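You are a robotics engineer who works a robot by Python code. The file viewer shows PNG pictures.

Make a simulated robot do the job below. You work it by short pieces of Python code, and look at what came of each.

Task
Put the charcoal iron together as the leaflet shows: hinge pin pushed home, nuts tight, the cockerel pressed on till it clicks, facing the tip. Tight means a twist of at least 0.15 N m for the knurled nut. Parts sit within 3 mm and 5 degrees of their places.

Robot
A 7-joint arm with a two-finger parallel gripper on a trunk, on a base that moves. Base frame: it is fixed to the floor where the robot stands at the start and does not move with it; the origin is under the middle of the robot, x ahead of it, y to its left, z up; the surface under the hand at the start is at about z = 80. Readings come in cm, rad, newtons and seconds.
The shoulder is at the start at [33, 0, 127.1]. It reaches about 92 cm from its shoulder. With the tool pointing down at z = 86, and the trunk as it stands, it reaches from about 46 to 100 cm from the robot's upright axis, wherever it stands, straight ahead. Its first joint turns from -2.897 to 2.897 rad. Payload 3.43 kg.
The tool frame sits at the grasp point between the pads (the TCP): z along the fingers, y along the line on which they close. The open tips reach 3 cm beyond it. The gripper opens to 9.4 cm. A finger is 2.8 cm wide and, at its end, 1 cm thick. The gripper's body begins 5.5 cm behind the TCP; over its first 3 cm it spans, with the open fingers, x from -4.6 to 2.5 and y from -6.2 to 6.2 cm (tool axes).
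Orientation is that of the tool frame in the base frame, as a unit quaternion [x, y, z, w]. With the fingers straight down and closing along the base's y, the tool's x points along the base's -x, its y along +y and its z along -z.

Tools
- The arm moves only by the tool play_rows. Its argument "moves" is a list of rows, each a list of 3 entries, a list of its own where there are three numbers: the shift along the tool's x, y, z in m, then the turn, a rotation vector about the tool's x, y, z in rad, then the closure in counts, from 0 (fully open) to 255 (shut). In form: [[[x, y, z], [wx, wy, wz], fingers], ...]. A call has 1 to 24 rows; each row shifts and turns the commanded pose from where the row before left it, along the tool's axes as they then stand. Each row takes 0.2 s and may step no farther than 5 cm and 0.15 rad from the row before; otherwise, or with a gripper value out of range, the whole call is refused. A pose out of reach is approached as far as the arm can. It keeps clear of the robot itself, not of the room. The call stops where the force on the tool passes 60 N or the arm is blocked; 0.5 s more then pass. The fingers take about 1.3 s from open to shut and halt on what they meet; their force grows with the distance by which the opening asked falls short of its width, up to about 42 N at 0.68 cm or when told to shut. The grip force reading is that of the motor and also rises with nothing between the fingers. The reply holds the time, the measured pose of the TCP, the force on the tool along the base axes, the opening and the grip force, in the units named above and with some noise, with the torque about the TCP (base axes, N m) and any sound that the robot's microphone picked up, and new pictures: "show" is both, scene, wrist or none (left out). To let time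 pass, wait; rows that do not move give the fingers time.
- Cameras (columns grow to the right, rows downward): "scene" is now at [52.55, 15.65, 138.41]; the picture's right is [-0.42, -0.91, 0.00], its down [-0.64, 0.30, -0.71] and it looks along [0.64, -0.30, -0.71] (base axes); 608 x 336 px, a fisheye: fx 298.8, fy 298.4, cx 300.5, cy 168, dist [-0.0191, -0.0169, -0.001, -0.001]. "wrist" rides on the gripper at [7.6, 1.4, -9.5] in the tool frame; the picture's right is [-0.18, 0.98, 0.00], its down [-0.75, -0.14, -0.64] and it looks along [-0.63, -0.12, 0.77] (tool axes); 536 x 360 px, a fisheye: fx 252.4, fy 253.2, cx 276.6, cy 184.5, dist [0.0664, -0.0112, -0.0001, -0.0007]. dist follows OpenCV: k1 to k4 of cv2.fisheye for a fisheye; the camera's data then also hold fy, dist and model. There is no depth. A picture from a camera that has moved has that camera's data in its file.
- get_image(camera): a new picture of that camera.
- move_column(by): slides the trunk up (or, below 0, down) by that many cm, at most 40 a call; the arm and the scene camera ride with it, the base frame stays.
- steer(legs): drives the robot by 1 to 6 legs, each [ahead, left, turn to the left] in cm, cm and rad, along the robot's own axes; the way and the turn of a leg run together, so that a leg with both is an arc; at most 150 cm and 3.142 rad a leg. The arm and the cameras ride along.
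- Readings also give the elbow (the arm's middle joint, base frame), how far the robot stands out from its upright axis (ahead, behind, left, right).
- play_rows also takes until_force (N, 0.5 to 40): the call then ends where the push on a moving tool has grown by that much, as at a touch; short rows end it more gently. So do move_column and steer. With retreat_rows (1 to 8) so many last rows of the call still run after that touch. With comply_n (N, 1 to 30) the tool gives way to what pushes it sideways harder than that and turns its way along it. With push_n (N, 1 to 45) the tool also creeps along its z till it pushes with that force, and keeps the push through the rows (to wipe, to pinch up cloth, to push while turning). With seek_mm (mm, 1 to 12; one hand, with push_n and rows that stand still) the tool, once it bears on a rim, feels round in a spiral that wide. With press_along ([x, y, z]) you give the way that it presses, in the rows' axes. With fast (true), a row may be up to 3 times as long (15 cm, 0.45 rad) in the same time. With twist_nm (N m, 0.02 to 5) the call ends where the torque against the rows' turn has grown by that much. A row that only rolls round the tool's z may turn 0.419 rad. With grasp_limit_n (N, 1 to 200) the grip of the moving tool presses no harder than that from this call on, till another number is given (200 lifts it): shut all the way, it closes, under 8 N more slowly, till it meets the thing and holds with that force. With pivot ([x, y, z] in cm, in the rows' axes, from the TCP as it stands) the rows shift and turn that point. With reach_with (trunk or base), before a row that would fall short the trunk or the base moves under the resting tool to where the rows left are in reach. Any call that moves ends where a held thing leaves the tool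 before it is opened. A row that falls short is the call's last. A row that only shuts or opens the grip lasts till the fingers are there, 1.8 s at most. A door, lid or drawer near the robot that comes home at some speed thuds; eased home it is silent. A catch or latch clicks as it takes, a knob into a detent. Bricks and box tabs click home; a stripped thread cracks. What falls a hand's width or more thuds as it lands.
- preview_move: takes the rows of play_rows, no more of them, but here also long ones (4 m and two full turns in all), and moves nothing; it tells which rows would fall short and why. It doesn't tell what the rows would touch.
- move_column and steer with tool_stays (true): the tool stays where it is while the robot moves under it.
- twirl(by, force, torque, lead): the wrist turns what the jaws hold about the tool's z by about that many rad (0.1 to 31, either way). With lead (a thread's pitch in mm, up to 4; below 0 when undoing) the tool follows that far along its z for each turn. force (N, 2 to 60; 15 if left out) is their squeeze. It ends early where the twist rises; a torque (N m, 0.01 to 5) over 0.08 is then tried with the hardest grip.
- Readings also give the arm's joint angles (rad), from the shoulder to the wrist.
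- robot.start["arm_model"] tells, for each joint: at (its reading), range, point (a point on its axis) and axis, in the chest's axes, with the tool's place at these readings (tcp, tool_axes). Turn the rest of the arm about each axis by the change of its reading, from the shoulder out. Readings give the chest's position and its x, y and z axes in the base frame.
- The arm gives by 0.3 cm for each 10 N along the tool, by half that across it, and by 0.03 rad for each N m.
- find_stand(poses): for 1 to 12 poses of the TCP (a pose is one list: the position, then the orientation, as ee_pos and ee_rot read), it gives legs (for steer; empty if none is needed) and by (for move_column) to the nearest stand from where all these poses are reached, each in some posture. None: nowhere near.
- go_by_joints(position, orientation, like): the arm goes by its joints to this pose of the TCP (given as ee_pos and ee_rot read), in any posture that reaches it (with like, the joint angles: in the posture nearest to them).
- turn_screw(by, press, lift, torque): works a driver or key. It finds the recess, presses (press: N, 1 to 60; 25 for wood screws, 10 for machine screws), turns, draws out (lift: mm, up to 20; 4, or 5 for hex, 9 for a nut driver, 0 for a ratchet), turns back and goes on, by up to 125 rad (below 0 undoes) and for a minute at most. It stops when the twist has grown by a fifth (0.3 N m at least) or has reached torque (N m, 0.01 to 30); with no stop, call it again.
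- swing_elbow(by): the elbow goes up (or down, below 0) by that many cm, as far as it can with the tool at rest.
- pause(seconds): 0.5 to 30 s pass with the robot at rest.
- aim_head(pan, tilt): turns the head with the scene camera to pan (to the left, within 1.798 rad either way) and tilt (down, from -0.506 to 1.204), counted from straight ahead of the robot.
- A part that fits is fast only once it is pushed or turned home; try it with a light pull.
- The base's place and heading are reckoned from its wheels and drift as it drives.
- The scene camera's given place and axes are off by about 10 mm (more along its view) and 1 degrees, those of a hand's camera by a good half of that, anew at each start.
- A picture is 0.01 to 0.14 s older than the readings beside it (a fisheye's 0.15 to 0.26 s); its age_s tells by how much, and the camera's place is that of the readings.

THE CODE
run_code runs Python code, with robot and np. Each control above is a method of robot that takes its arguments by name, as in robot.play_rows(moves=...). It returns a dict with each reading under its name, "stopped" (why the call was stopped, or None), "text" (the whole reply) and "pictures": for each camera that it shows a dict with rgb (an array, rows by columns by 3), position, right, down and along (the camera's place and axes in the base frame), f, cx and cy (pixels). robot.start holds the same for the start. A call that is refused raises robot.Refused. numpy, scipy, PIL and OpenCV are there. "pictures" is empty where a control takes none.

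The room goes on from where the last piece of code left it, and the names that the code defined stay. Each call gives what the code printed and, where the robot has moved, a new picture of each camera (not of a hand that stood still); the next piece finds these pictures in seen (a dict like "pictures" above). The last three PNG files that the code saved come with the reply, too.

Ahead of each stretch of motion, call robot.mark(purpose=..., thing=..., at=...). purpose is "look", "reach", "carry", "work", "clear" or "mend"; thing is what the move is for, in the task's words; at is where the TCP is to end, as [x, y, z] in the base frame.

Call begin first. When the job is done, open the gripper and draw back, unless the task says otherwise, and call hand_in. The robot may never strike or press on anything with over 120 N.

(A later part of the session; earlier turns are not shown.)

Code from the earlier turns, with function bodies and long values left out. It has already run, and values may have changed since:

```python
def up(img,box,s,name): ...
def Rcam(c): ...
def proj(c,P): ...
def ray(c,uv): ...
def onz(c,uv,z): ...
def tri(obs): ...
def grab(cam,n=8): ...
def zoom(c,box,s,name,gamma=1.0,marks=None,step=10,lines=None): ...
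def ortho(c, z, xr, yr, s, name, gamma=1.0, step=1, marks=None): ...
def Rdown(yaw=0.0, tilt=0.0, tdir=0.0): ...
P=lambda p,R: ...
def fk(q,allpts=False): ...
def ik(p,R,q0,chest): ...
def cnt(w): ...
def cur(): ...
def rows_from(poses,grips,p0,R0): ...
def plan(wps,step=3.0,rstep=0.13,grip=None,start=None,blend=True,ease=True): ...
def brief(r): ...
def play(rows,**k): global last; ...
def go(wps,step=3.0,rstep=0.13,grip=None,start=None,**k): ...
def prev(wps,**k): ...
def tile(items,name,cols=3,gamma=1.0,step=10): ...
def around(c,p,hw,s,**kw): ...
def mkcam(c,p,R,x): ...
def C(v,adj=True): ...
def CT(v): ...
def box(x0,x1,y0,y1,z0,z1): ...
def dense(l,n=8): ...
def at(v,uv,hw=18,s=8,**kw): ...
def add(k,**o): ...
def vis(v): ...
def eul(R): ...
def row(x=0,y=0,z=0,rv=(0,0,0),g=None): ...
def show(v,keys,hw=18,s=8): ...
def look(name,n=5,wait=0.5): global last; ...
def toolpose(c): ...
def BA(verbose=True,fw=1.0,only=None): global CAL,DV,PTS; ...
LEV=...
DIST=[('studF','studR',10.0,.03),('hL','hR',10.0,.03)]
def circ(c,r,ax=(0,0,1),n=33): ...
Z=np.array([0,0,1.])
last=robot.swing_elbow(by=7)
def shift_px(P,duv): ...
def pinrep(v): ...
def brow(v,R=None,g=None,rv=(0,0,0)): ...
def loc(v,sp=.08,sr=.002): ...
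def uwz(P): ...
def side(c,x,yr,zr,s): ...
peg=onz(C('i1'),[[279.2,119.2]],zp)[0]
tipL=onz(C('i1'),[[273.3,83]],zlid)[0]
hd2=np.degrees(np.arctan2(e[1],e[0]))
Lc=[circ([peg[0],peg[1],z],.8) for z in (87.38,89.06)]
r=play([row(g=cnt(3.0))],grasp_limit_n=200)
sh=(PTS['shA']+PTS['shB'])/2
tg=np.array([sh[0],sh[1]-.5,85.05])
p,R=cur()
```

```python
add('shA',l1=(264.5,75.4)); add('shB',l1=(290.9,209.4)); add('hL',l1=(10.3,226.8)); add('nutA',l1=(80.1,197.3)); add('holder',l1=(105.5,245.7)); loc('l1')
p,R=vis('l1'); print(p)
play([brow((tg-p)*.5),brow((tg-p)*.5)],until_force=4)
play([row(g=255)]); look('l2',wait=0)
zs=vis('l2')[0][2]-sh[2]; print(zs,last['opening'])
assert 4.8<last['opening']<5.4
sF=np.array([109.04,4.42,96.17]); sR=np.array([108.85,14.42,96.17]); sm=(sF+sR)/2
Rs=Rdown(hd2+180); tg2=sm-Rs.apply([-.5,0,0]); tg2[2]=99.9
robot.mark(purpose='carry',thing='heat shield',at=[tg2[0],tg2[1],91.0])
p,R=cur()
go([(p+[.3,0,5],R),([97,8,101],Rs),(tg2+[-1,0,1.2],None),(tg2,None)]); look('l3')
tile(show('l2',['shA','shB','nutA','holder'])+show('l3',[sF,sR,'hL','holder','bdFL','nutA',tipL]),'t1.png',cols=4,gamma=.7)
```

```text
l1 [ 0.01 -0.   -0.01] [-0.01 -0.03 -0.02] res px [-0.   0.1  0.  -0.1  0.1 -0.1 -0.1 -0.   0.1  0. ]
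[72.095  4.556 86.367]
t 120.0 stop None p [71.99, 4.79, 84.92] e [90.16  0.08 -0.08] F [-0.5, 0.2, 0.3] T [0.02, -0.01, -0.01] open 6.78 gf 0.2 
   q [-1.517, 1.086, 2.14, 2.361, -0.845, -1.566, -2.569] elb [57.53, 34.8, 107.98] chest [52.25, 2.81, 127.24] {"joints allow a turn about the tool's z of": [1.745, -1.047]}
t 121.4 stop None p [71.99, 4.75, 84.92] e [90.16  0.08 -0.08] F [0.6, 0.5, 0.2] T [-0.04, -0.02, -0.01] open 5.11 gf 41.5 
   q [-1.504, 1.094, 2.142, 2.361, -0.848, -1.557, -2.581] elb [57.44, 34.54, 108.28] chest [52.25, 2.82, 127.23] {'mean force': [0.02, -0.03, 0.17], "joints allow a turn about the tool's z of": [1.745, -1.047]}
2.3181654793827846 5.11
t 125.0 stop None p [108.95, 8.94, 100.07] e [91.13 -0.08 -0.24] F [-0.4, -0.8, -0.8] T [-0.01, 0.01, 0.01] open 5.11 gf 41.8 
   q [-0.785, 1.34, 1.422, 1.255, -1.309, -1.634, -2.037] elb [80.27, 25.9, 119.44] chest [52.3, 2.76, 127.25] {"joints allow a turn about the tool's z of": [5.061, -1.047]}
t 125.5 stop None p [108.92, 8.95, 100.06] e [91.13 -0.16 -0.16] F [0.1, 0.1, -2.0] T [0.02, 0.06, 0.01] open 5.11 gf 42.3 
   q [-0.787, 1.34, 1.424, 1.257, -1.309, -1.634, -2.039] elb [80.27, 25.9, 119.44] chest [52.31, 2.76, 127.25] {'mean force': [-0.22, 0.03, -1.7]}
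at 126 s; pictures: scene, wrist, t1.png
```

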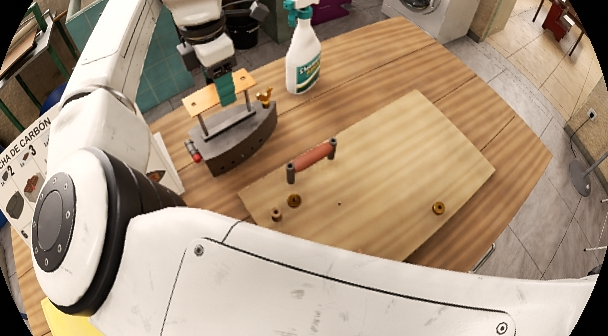

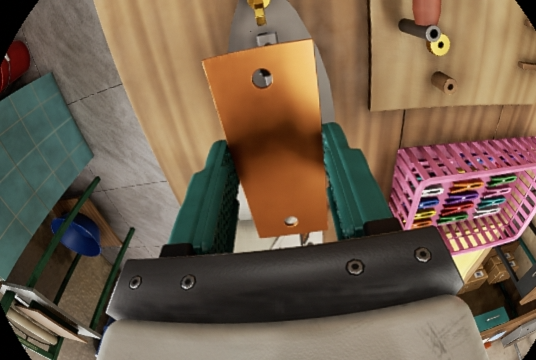

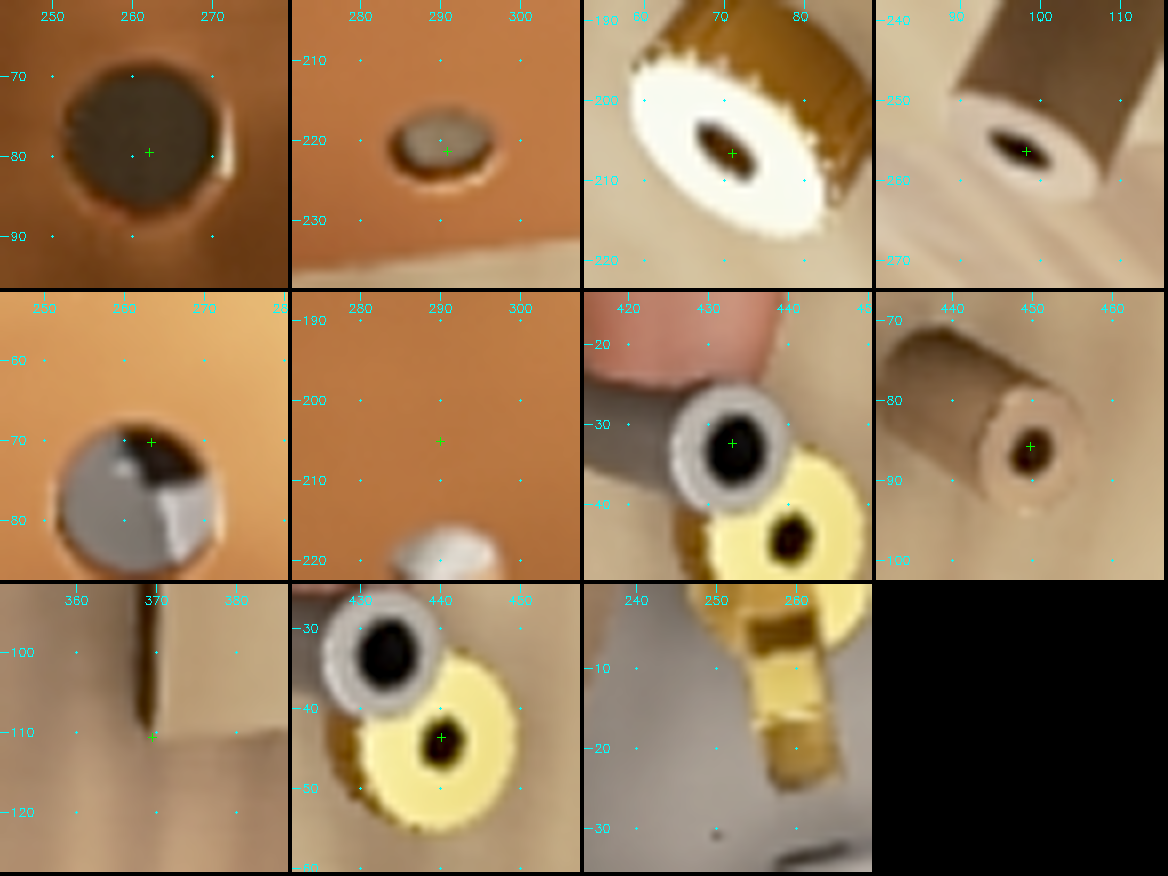

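```python
add('hL',l3=(433.3,33.2)); add('holder',l3=(450,86.3)); add('bdFL',l3=(370.6,111.3)); add('nutA',l3=(440.2,44.4)); loc('l3')
add('shA',l2=(261.7,78.3)); add('shB',l2=(290.4,221)); add('nutA',l2=(70.3,206.3)); add('holder',l2=(97.5,256.2)); loc('l2'); zs=vis('l2')[0][2]-sh[2]
ub=np.array([np.cos(np.radians(hd2)),np.sin(np.radians(hd2)),0]); vb=np.cross(Z,ub)
def ironlines(sF,sR):
    ub=(sF-sR)/np.linalg.norm(sF-sR); vb=np.cross(Z,ub); zr_=np.array([0,0,88.45-sF[2]])
    L=[circ(sF,.28),circ(sR,.28),circ(sF+zr_,.3),circ(sR+zr_,.3)]
    L.append(dense([sF+zr_+ub+.8*vb,sF+zr_+ub-.8*vb,sR+zr_-ub-.8*vb,sR+zr_-ub+.8*vb,sF+zr_+ub+.8*vb]))
    return L
tile([(C('l3'),(235,0,300,95),8,dict(lines=ironlines(sF,sR)+Lc)),(C('l3'),(235,0,300,95),8),(C('l3'),(265,190,330,255),8,dict(lines=ironlines(sF,sR)))],'t1.png',gamma=.8)
tile([(C('k1'),(255,140,325,255),8,dict(lines=ironlines(sF,sR))),(C('g1'),(145,95,235,215),8,dict(lines=ironlines(sF,sR)))],'t2.png',cols=2,gamma=.8)
p,R=vis('l3'); print(zs,onz(CT('l3'),[[261.7,78.3],[290.4,221]],zs)); print(R.inv().apply(np.array([sF,sR])-p))
```

```text
l3 [-0.08 -0.02 -0.04] [ 0.06 -0.07  0.03] res px [ 0.2 -0.  -0.6 -0.1  0.1  0.   0.1  0. ]
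l2 [-0.    0.04  0.03] [-0.01  0.07 -0.01] res px [ 0.  -0.1 -0.1  0.1  0.1  0.   0.  -0. ]
2.303997405427907 [[ 4.586  0.03   2.304]
 [-5.444 -0.026  2.304]]
[[ 4.479  0.109  3.949]
 [-5.523  0.096  3.91 ]]
at 126 s; pictures: t1.png, t2.png
```

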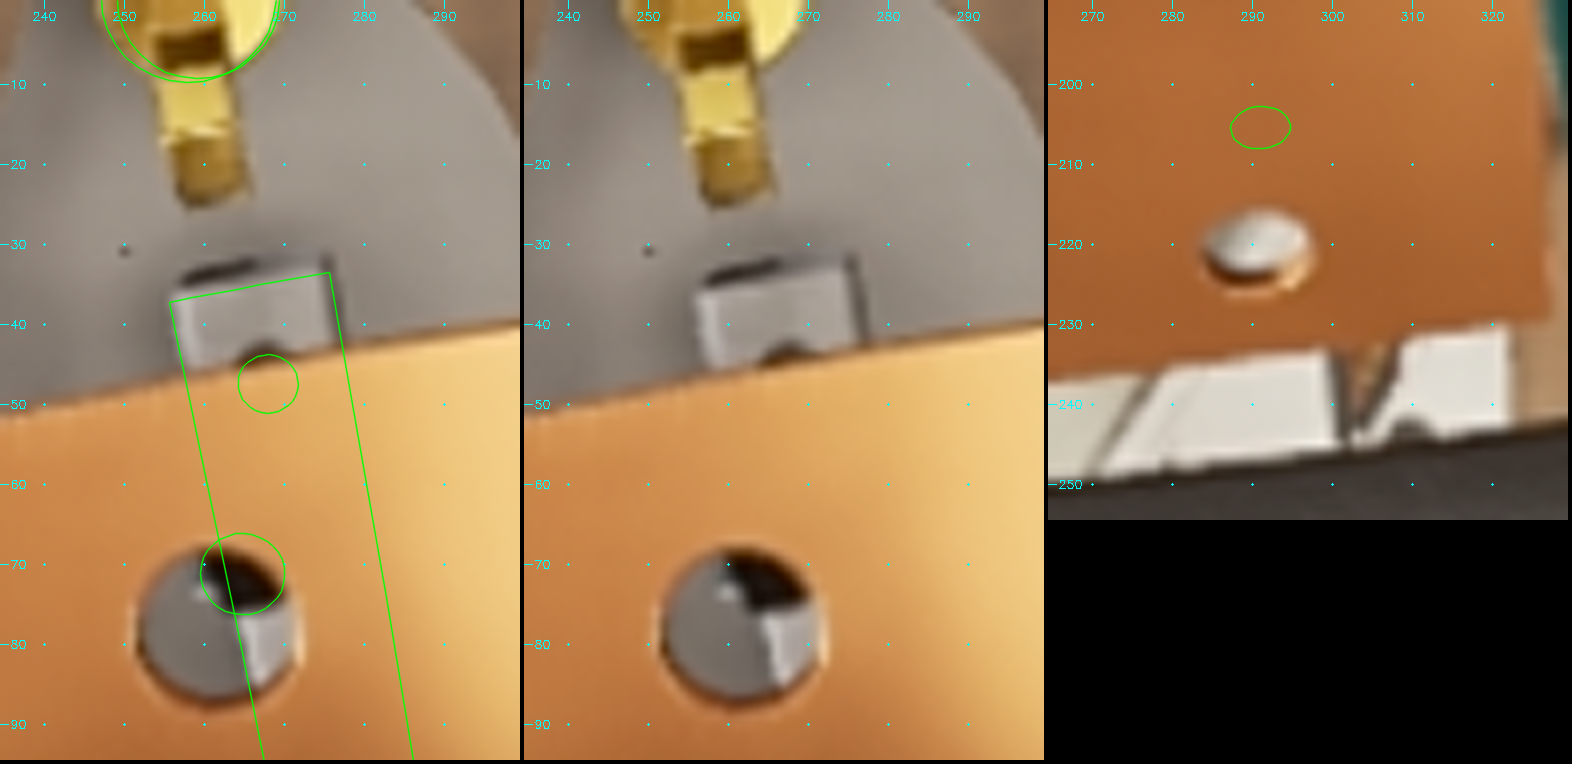

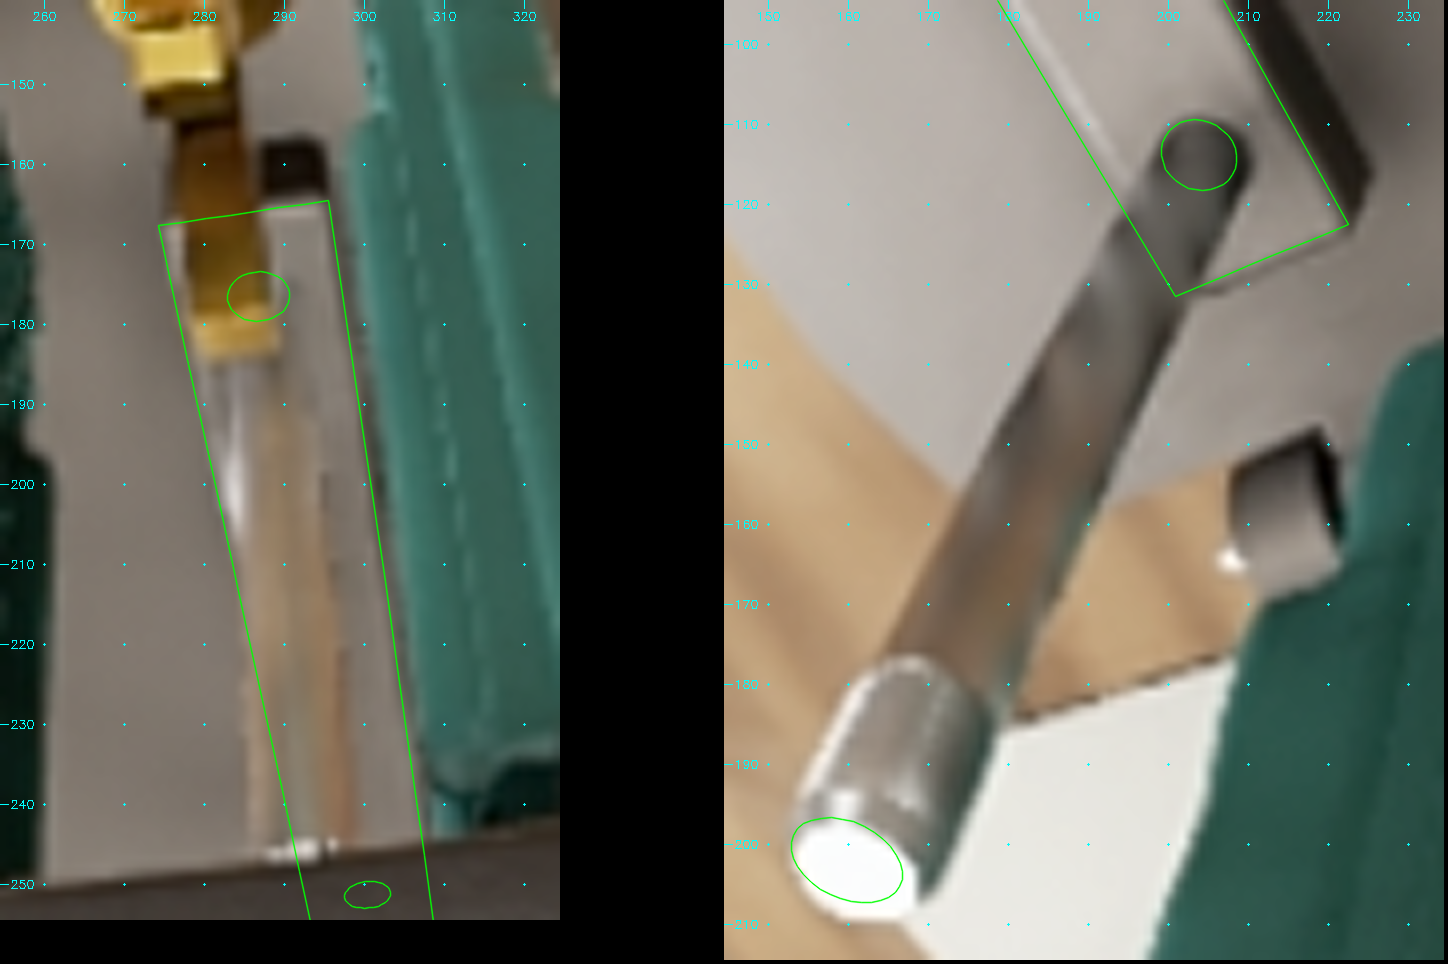

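```python
r=play([row(0,.085,.3)]+[row(z=.4)]*6,until_force=2.5); look('l4')
tile([(C('l4'),(240,60,290,110),9,dict(lines=ironlines(sF,sR)[:2])),(C('l4'),(265,195,315,245),9,dict(lines=ironlines(sF,sR)[:2]))],'t2.png',cols=2,gamma=.8)
tile(show('l4',['hL','holder','bdFL','nutA']),'t1.png',cols=4,gamma=.7)
```

```text
t 127.1 stop stopped in row 5: the force on the tool changed by as much as was asked; the commanded pose now lies on the row's line, as far along as the tool got p [109.01, 9.03, 98.8] e [91.13 -0.16 -0.16] F [-0.5, 0.0, -1.5] T [-0.02, 0.02, 0.0] open 5.11 gf 41.6 
   q [-0.789, 1.319, 1.428, 1.253, -1.29, -1.621, -2.033] elb [80.07, 25.69, 118.42] chest [52.31, 2.76, 127.24] {"joints allow a turn about the tool's z of": [5.061, -1.222], 'stopped in row 5': "the force on the tool changed by as much as was asked; the commanded pose now lies on the row's line, as far along as the tool got"}
t 127.6 stop None p [109.0, 9.02, 98.79] e [91.13 -0.16 -0.16] F [0.0, -0.5, -1.2] T [-0.04, 0.01, -0.01] open 5.11 gf 42.4 
   q [-0.789, 1.319, 1.428, 1.253, -1.29, -1.621, -2.033] elb [80.07, 25.69, 118.42] chest [52.31, 2.76, 127.25] {'mean force': [0.09, 0.3, -1.76]}
at 128 s; pictures: scene, wrist, t2.png, t1.png
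```

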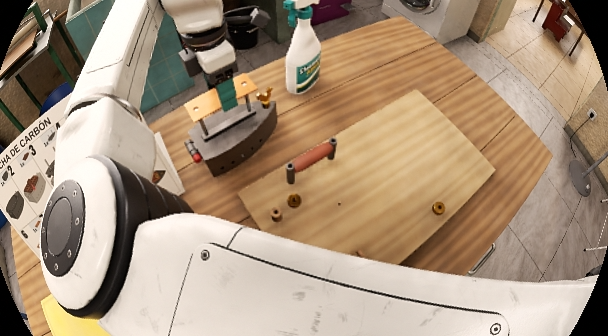

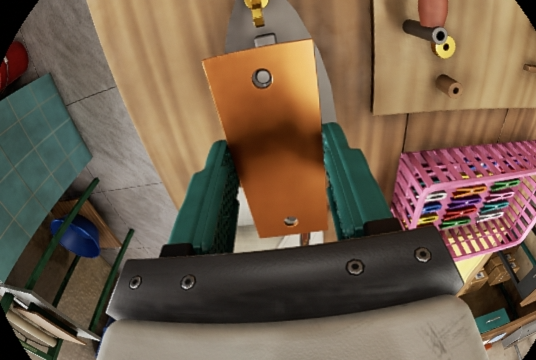

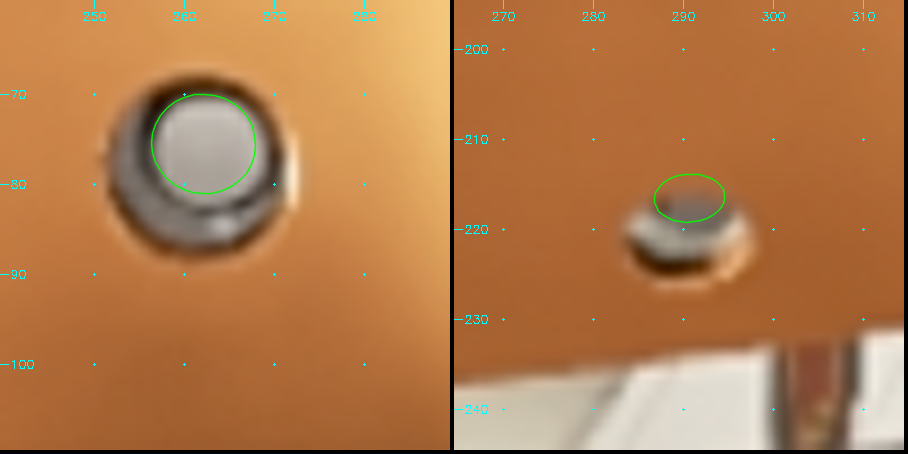

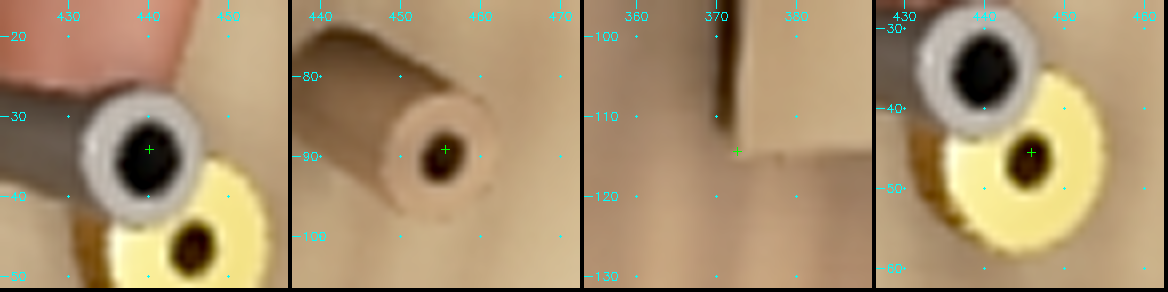

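```python
add('hL',l4=(439.9,35.4)); add('holder',l4=(455.3,90.2)); add('bdFL',l4=(372.6,114.6)); add('nutA',l4=(445.5,46.5)); loc('l4')
p,R=vis('l4'); print(p)
for z in (2.5,2.6,2.7): print(z,onz(CT('l4'),[[262.3,76.0],[291.0,217.6]],z).round(3).tolist())
print(onz(CT('l4'),[[261.5,78.2],[290.4,221]],zs))
```

```text
l4 [-0.    0.    0.08] [ 0.01 -0.09  0.05] res px [ 0.2 -0.  -0.1  0.4  0.  -0.1 -0.  -0.3]
[108.986   8.95   98.914]
2.5 [[4.639, 0.062, 2.5], [-5.315, 0.044, 2.5]]
2.6 [[4.612, 0.052, 2.6], [-5.424, 0.035, 2.6]]
2.7 [[4.585, 0.043, 2.7], [-5.534, 0.025, 2.7]]
[[ 4.593  0.022  2.304]
 [-5.444 -0.026  2.304]]
at 128 s; pictures: none, as the robot has not moved
```

```python
r=play([row(.02,.05,0)]+[row(z=.2)]*3+[row(z=.4)]*3,until_force=5); look('l5')
tile([(C('l5'),(240,60,290,110),9,dict(lines=ironlines(sF,sR)[:2])),(C('l5'),(265,195,315,245),9,dict(lines=ironlines(sF,sR)[:2]))],'t2.png',cols=2,gamma=.8)
```

```text
t 129.5 stop None p [108.91, 8.93, 97.01] e [91.13 -0.16 -0.16] F [-0.6, 0.1, -1.6] T [0.0, 0.0, -0.01] open 5.11 gf 41.9 
   q [-0.789, 1.292, 1.438, 1.244, -1.267, -1.6, -2.028] elb [80.3, 25.65, 117.35] chest [52.3, 2.76, 127.25] {"joints allow a turn about the tool's z of": [5.061, -1.047]}
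t 130.0 stop None p [108.91, 8.92, 97.02] e [91.13 -0.16 -0.16] F [0.0, 0.3, -1.7] T [0.0, 0.02, -0.02] open 5.11 gf 41.9 
   q [-0.789, 1.292, 1.438, 1.246, -1.267, -1.6, -2.028] elb [80.14, 25.61, 117.45] chest [52.3, 2.76, 127.25] {'mean force': [-0.1, 0.1, -1.63]}
at 130 s; pictures: scene, wrist, t2.png
```

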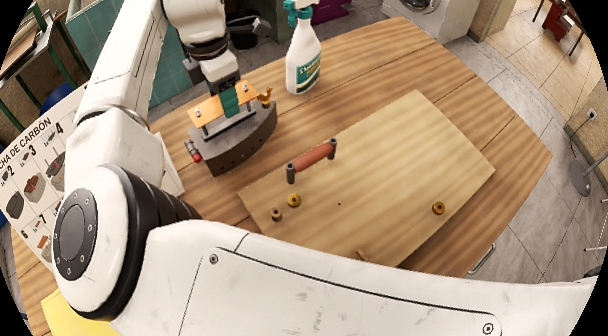

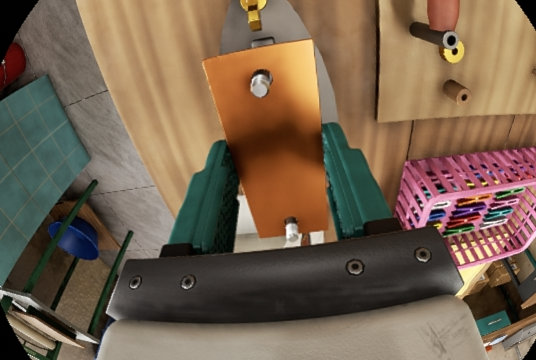

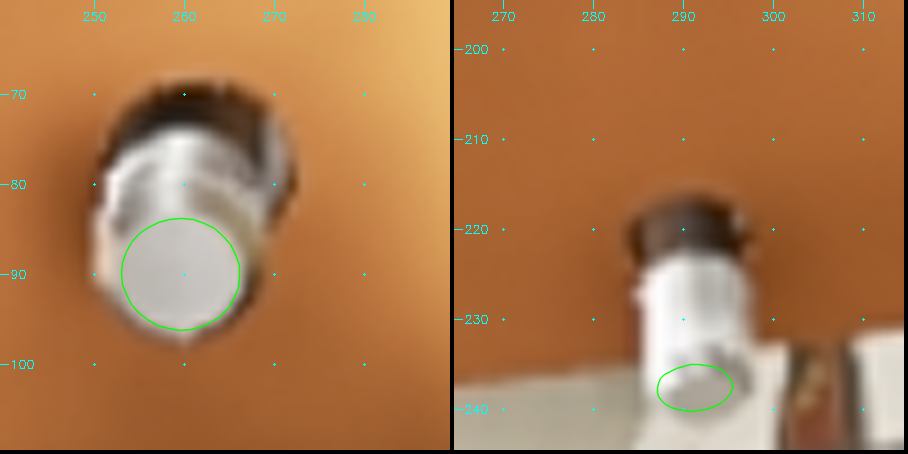

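```python
R=cur()[1]
r=play([brow(-Z*.9,R)]*6+[brow(-Z*.25,R)]*4,until_force=5); look('l6')
tile(show('l6',['hL','holder','bdFL','nutA',sF]),'t1.png',cols=5,gamma=.7)
```

```text
t 133.5 stop stopped in row 10: the force on the tool changed by as much as was asked; the commanded pose now lies on the row's line, as far along as the tool got p [109.04, 8.99, 91.13] e [91.13 -0.08 -0.24] F [0.8, -0.6, -1.4] T [-0.02, -0.02, -0.01] open 5.11 gf 42.0 
   q [-0.775, 1.216, 1.48, 1.18, -1.213, -1.513, -1.991] elb [79.73, 24.67, 115.02] chest [52.3, 2.76, 127.3] {"joints allow a turn about the tool's z of": [4.887, -1.047], 'stopped in row 10': "the force on the tool changed by as much as was asked; the commanded pose now lies on the row's line, as far along as the tool got"}
t 134.0 stop None p [109.04, 9.0, 91.13] e [91.13 -0.16 -0.16] F [-0.5, 0.4, -1.2] T [0.0, -0.03, 0.05] open 5.11 gf 42.7 
   q [-0.775, 1.216, 1.48, 1.18, -1.213, -1.513, -1.991] elb [79.73, 24.67, 115.02] chest [52.21, 2.86, 127.2] {'mean force': [0.45, 0.03, -1.03]}
at 134 s; pictures: scene, wrist, t1.png
```

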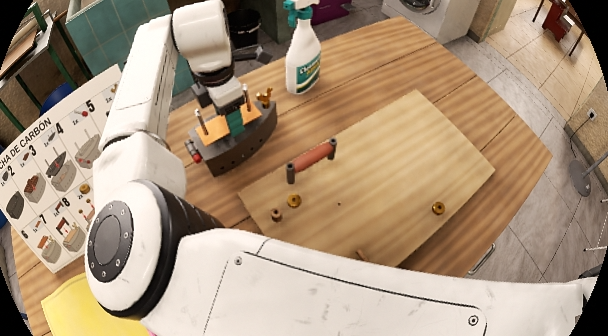

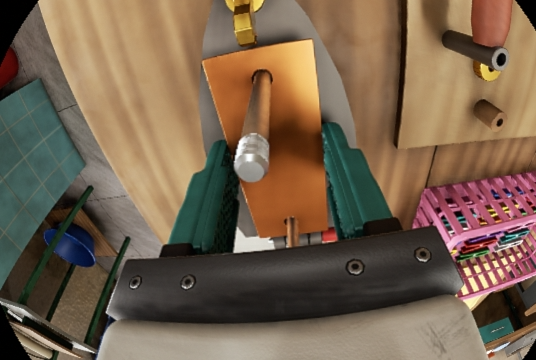

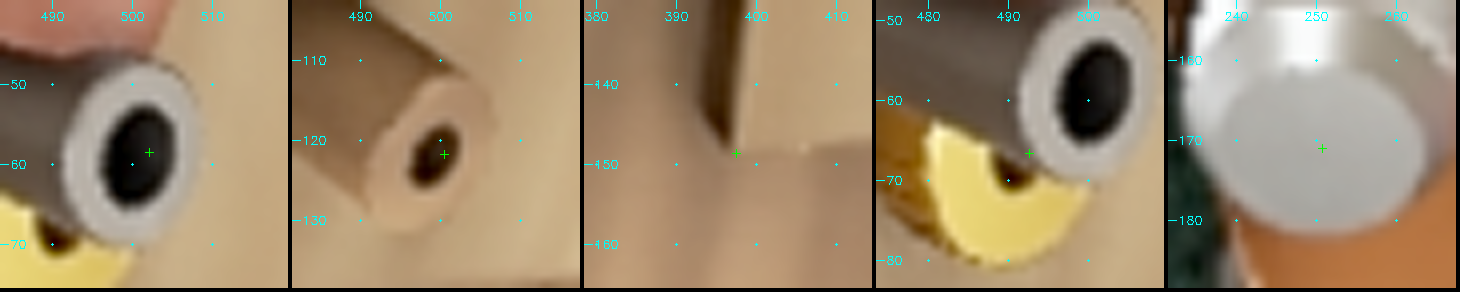

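```python
add('hL',l6=(500.7,58.9)); add('holder',l6=(499.3,122)); add('bdFL',l6=(397,148.8))
hm=(PTS['hL']+PTS['hR'])/2; print(hm,PTS['hL']-PTS['hR'])
robot.mark(purpose='clear',thing='heat shield',at=[109,9,95.5])
play([row(g=cnt(6.4))]); look('l7',wait=0)
tg=np.array([hm[0],hm[1],87.8])
robot.mark(purpose='reach',thing='handle',at=tg.tolist())
p,R=cur()
rows=plan([(p+4.5*Z,R),([101,8,96],Rdown(90)),(tg+[0,0,6],None),(tg+[0,0,3.2],None)],step=2.5)
for r_ in rows[3:]: r_[2]=cnt(4.6)
play(rows); look('m1')
Lh=[circ([hm[0],hm[1]+dy,86.0],1.35,(0,1,0)) for dy in (-2,0,2)]
tile(show('m1',['hL','hR','holder','bdFL','nutA']),'t1.png',cols=5,gamma=.7)
tile([around(C(v),hm-1.5*Z,60,4,lines=Lh) for v in ['h1','a3','i2']],'t2.png',gamma=.7)
```

```text
[94.07  -0.729 87.406] [-0.01   9.999 -0.005]
t 134.7 stop None p [108.85, 8.82, 91.07] e [91.13 -0.08 -0.24] F [-0.3, 0.8, 1.1] T [0.03, 0.02, -0.02] open 6.42 gf 0.1 
   q [-0.775, 1.216, 1.482, 1.182, -1.213, -1.513, -1.993] elb [79.73, 24.67, 115.02] chest [52.21, 2.86, 127.2] {'mean force': [0.29, 0.34, 0.27], "joints allow a turn about the tool's z of": [4.887, -1.047]}
t 137.6 stop None p [93.88, -0.54, 90.98] e [90.    0.    0.32] F [0.3, -0.4, -0.5] T [-0.04, -0.01, 0.0] open 4.64 gf 0.0 
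   q [-0.913, 1.122, 1.614, 1.805, -1.122, -1.637, -2.463] elb [75.55, 26.89, 111.04] chest [52.21, 2.69, 127.41] {"joints allow a turn about the tool's z of": [5.585, -0.698]}
t 138.1 stop None p [93.91, -0.55, 90.98] e [90.    0.    0.16] F [0.3, -0.6, 0.5] T [-0.02, -0.01, 0.04] open 4.64 gf 0.1 
   q [-0.911, 1.122, 1.614, 1.805, -1.122, -1.637, -2.461] elb [75.6, 26.73, 111.04] chest [52.22, 2.69, 127.41] {'mean force': [0.0, 0.02, 0.0]}
at 138 s; pictures: scene, wrist, t1.png, t2.png
```

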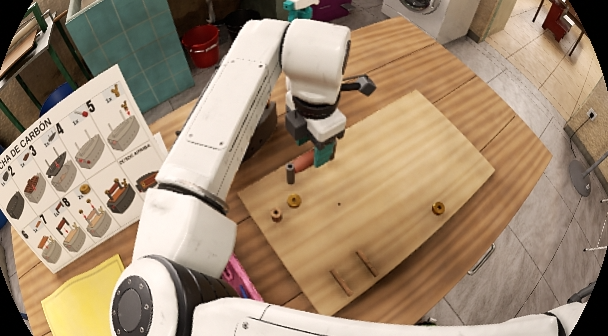

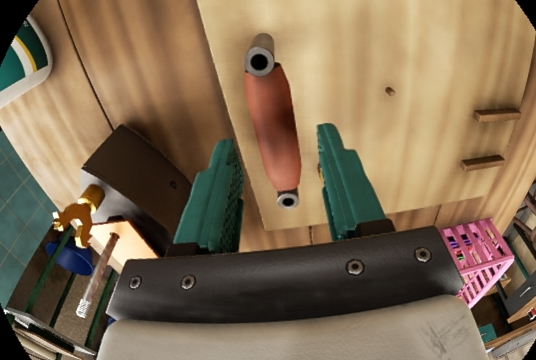

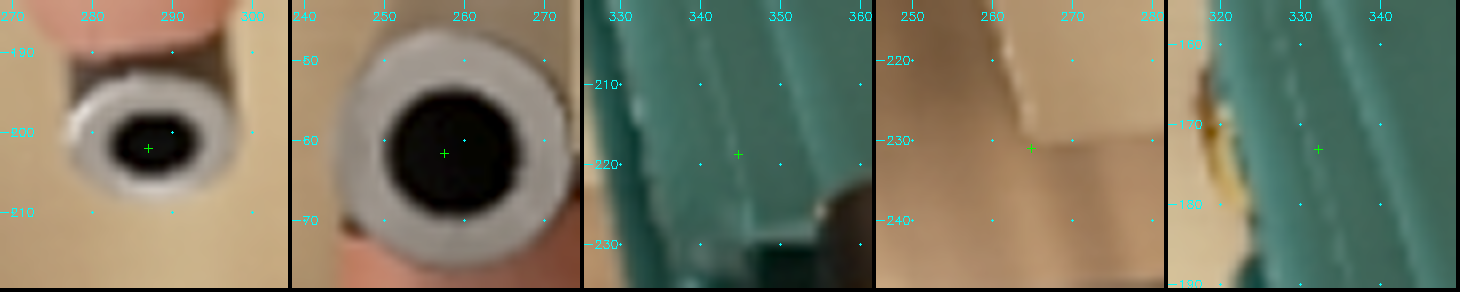

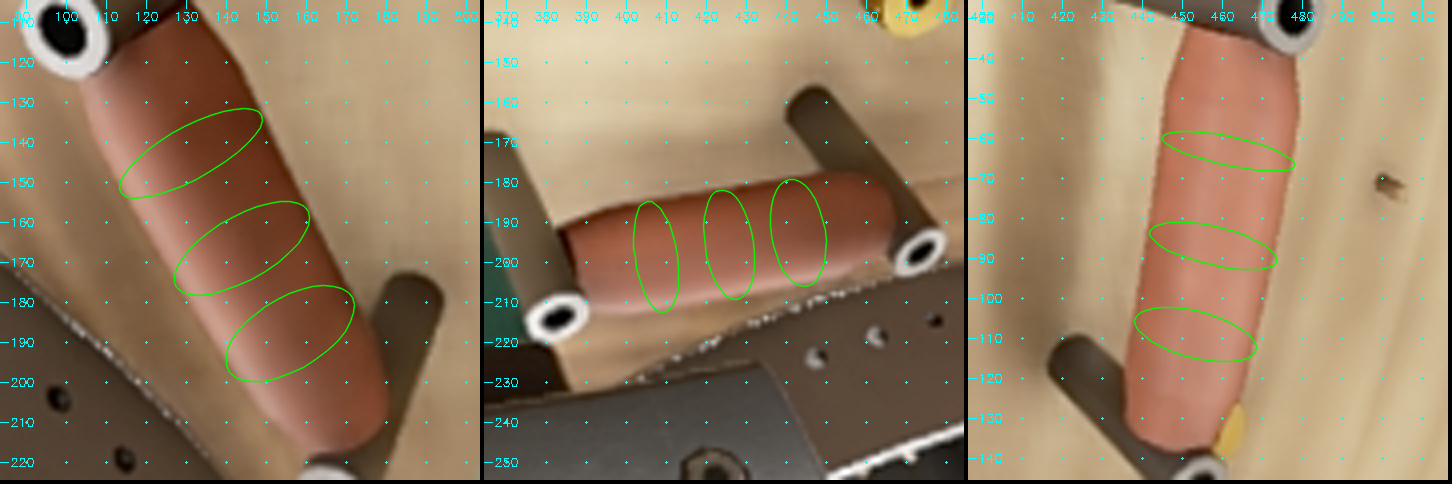

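```python
add('hL',m1=(287.8,201.5)); add('hR',m1=(258.6,61.6)); add('bdFL',m1=(264.3,231.2)); loc('m1')
p,R=vis('m1'); print(p,eul(R)); tg[2]=87.9
play([brow((tg-p)*w,R) for w in (.2,.35,.3,.15)]); look('m2')
tile(show('m2',['hL','hR','bdFL']),'t1.png',cols=5,gamma=.7)
```

```text
m1 [-0.04  0.09  0.12] [ 0.05 -0.    0.03] res px [ 0.6 -0.2 -0.4  0.3 -0.  -0.1]
[93.989 -0.614 91.073] [90.151  0.109  0.192]
t 139.3 stop None p [94.01, -0.76, 87.89] e [89.84 -0.    0.32] F [-0.6, 1.2, 0.4] T [0.03, 0.0, 0.02] open 4.64 gf 0.2 
   q [-0.911, 1.089, 1.66, 1.759, -1.079, -1.585, -2.44] elb [75.44, 26.11, 110.18] chest [52.21, 2.69, 127.41] {"joints allow a turn about the tool's z of": [5.585, -0.873]}
t 139.8 stop None p [94.01, -0.77, 87.91] e [89.84 -0.    0.32] F [0.6, 0.4, -0.8] T [0.0, 0.01, -0.01] open 4.64 gf 0.0 
   q [-0.911, 1.087, 1.66, 1.759, -1.079, -1.585, -2.44] elb [75.44, 26.11, 110.18] chest [52.22, 2.69, 127.41] {'mean force': [0.14, 0.3, 0.15]}
at 140 s; pictures: scene, wrist, t1.png
```

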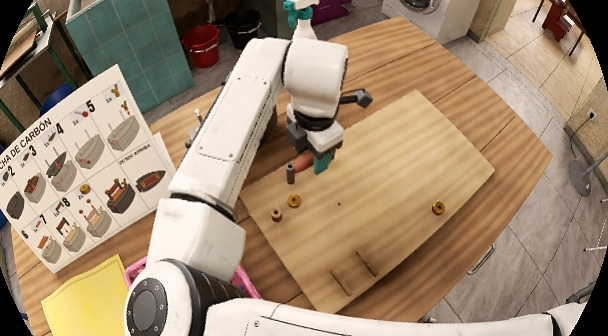

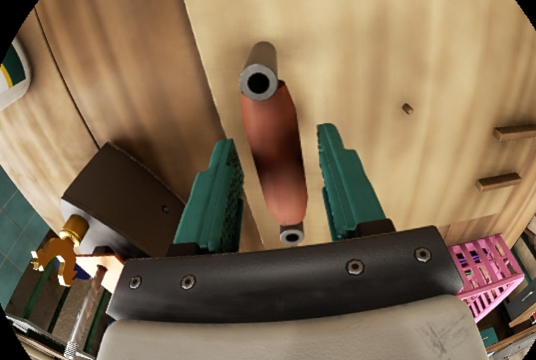

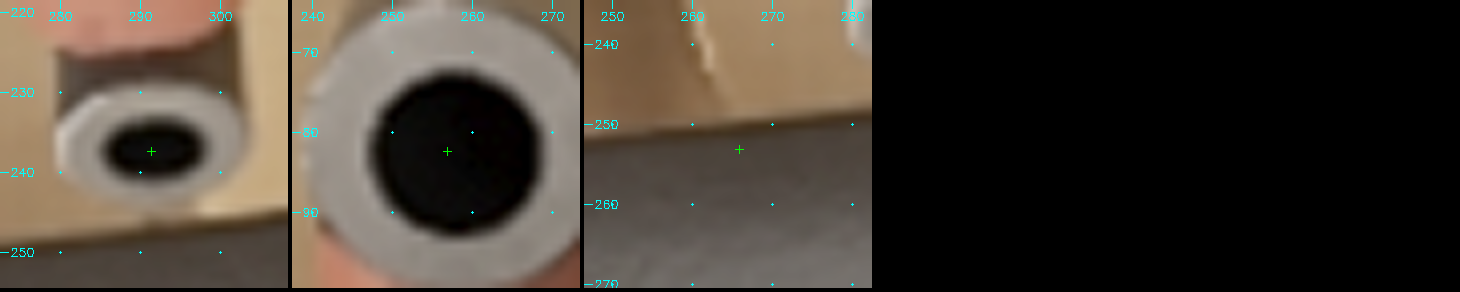

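```python
add('hL',m2=(291.7,237.3)); add('hR',m2=(257.9,82.5)); loc('m2')
play([row(g=255)]); look('m3',wait=0)
assert 2.3<last['opening']<2.9
sF=np.array([109.04,4.36,96.2]); sR=np.array([108.85,14.36,96.2]); sm=(sF+sR)/2
robot.mark(purpose='carry',thing='handle',at=[sm[0],sm[1],95.6])
p,R=cur()
go([(p+[0,0,5],R),([100.5,6,104.3],Rs),([sm[0]-3.2,sm[1],104.8],None)]); look('m4')
tile([at(v,u,22,7) for v in ['m2','m3','m4'] for u in [(258,82),(291,232),(262,50)]],'t2.png',cols=3,gamma=.7)
tile(show('m4',[sF,sR,'holder','bdFL','nutA',peg]),'t1.png',cols=3,gamma=.7)
```

```text
m2 [ 0.   -0.    0.05] [ 0.03 -0.01  0.02] res px [ 0.1  0.  -0.1 -0. ]
t 140.8 stop None p [94.04, -0.75, 87.88] e [89.84 -0.    0.16] F [-0.6, 0.0, 0.4] T [0.01, 0.0, 0.0] open 2.57 gf 42.1 
   q [-0.911, 1.087, 1.658, 1.758, -1.079, -1.585, -2.438] elb [75.44, 26.11, 110.18] chest [52.22, 2.69, 127.41] {'mean force': [0.08, -0.07, -0.04], "joints allow a turn about the tool's z of": [5.585, -0.873]}
t 143.2 stop None p [105.95, 9.3, 104.79] e [91.46  0.24  0.08] F [-1.2, 0.5, -1.1] T [0.01, 0.01, -0.02] open 2.57 gf 42.0 
   q [-0.855, 1.377, 1.37, 1.41, -1.346, -1.737, -2.114] elb [79.01, 27.84, 120.88] chest [52.18, 2.8, 127.38] {"joints allow a turn about the tool's z of": [3.491, -0.873]}
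t 143.7 stop None p [105.92, 9.29, 104.76] e [91.46  0.08  0.08] F [-0.2, 0.7, -1.8] T [0.0, 0.01, -0.01] open 2.57 gf 42.0 
   q [-0.857, 1.377, 1.372, 1.412, -1.344, -1.737, -2.115] elb [78.93, 27.84, 120.92] chest [52.18, 2.79, 127.38] {'mean force': [-0.27, -0.18, -1.47]}
at 144 s; pictures: scene, wrist, t2.png, t1.png
```

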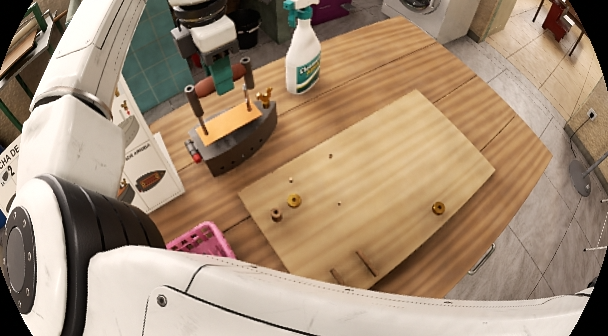

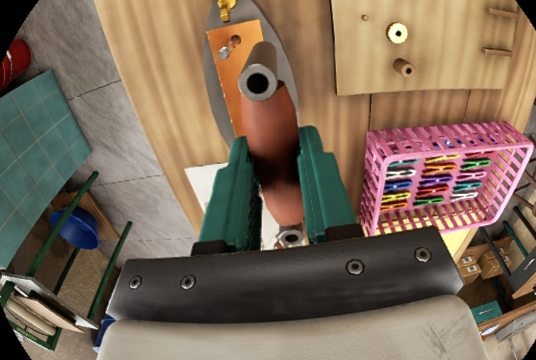

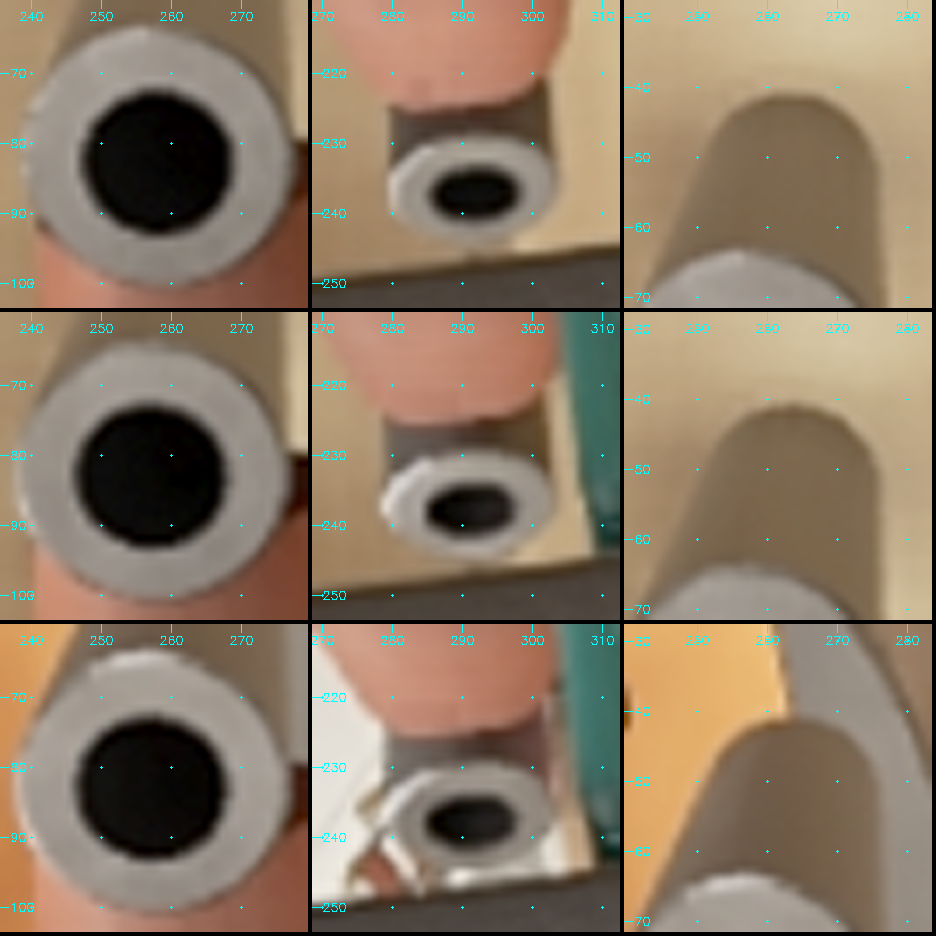

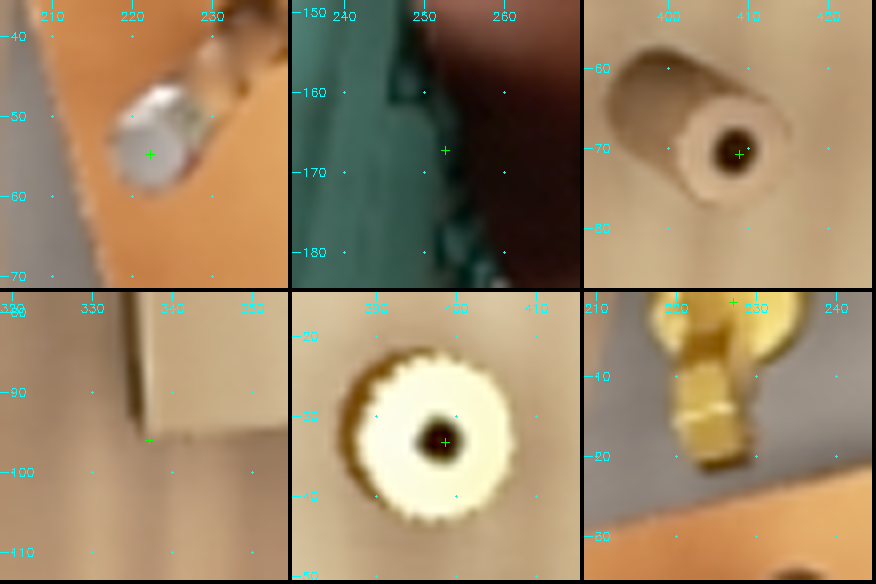

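```python
add('holder',m4=(408.3,70.3)); add('bdFL',m4=(336.7,95.8)); add('nutA',m4=(397.9,32.9))
add('sF2',l4=(262.3,76.0),l5=(259.8,90.2),l6=(250.7,171.3),m4=(222.3,54.6)); add('sR2',l4=(291.0,217.6),l5=(291.8,237.6),g1=(160.8,204))
DIST.append(('sF2','sR2',10.0,.02)); LEV.append(['sF2','sR2'])
BA(only=['sF2','sR2','m4','m2','l4','l5','l6','g1','hL','hR'])
sF=PTS['sF2']; sR=PTS['sR2']; sm=(sF+sR)/2; e=sF-sR; hd3=np.degrees(np.arctan2(e[1],e[0])); print(hd3)
p,R=vis('m2'); botT=R.inv().apply(np.array([PTS['hR'],PTS['hL']])*[1,1,0]+[0,0,81.12]-p); tpT=R.inv().apply(np.array([PTS['hR'],PTS['hL']])-p); print(botT,tpT)
tp2=np.array([onz(CT('m4'),[u],z)[0] for u,z in zip([(257.3,82.9),(291.2,237.6)],tpT[:,2])]); print(tp2)
botT[1,1]+=(tp2-tpT)[1,1]-(tp2-tpT)[0,1]
ang=np.degrees(np.arctan2((botT[0]-botT[1])[1],(botT[0]-botT[1])[0])); print(ang)
Rh=Rdown(hd3+180+ang); tg=sm+.5*Z-Rh.apply(botT.mean(0)); print(tg,Rh.apply(botT)+tg)
p,R=vis('m4')
go([(tg+[-.6,0,.9],R),(tg,R)],step=1,start=(p,R)); look('m5')
tile(show('m5',['holder','bdFL','nutA'])+[at('m4',(208,32)),at('m4',(258,20))],'t1.png',cols=5,gamma=.7)
zoom(C('m5'),(200,0,330,110),8,'c1.png',gamma=.7,lines=ironlines(sF,sR)[:1])
```

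```text
rot deg [-0.596 -0.242 -0.769] t [ 0.298 -0.257 -0.118] sd [0.045 0.051 0.05 ] [0.025 0.016 0.052] f [ 1.351  2.962  0.1   -0.011] cost 108.69659309767542
bdFL [98.02 14.73 81.14] {'a3': [0.3, -0.6], 'b3': [-0.4, 0.6], 'd3': [-0.5, 0.0], 'l3': [-0.6, -0.1], 'l4': [-0.2, 0.5], 'm1': [0.6, -0.2]}
hL [94.06  4.28 87.4 ] 
hR [94.07 -5.72 87.41] 
studR [ 87.   -28.29  91.  ] {'a3': [-0.0, 0.5], 'c2': [-0.7, 0.5]}
ribR [ 88.05 -27.61  83.24] {'a2': [-0.5, 0.3]}
sF2 [109.01   4.38  96.26] 
sR2 [108.8   14.39  96.26] 
g1 [ 0.01  0.   -0.01] [ 0.01 -0.06 -0.02]
l4 [-0.03 -0.02  0.1 ] [-0.02 -0.04 -0.01]
l5 [ 0.03  0.   -0.01] [-0.02 -0.04  0.06]
l6 [-0.03  0.05 -0.  ] [-0.04 -0.03  0.06]
m2 [-0.   -0.    0.04] [ 0.02 -0.    0.01]
m4 [ 0.    0.07 -0.02] [-0.02  0.04  0.05]
-88.74205218193079
[[ 4.979  0.011  6.768]
 [-5.02   0.028  6.815]] [[ 4.95   0.015  0.478]
 [-5.049  0.032  0.53 ]]
[[ 4.938 -0.009  0.478]
 [-5.073 -0.01   0.53 ]]
0.002846933565886165
[108.916   9.365 103.547] [[109.015   4.387  96.779]
 [108.795  14.383  96.733]]
t 145.1 stop None p [108.89, 9.35, 103.39] e [91.46  0.24  0.08] F [1.3, 0.6, -2.0] T [0.01, -0.05, 0.0] open 2.57 gf 41.4 
   q [-0.787, 1.368, 1.367, 1.272, -1.316, -1.705, -2.044] elb [80.47, 25.87, 120.86] chest [52.18, 2.79, 127.38] {"joints allow a turn about the tool's z of": [5.061, -1.047]}
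t 145.6 stop None p [108.89, 9.33, 103.38] e [91.46  0.08  0.08] F [-0.3, 1.0, -1.8] T [0.0, 0.04, -0.07] open 2.57 gf 41.6 
   q [-0.787, 1.368, 1.367, 1.272, -1.316, -1.705, -2.046] elb [80.71, 25.87, 120.64] chest [52.18, 2.79, 127.38] {'mean force': [0.08, 0.23, -1.77]}
at 146 s; pictures: scene, wrist, t1.png, c1.png
```

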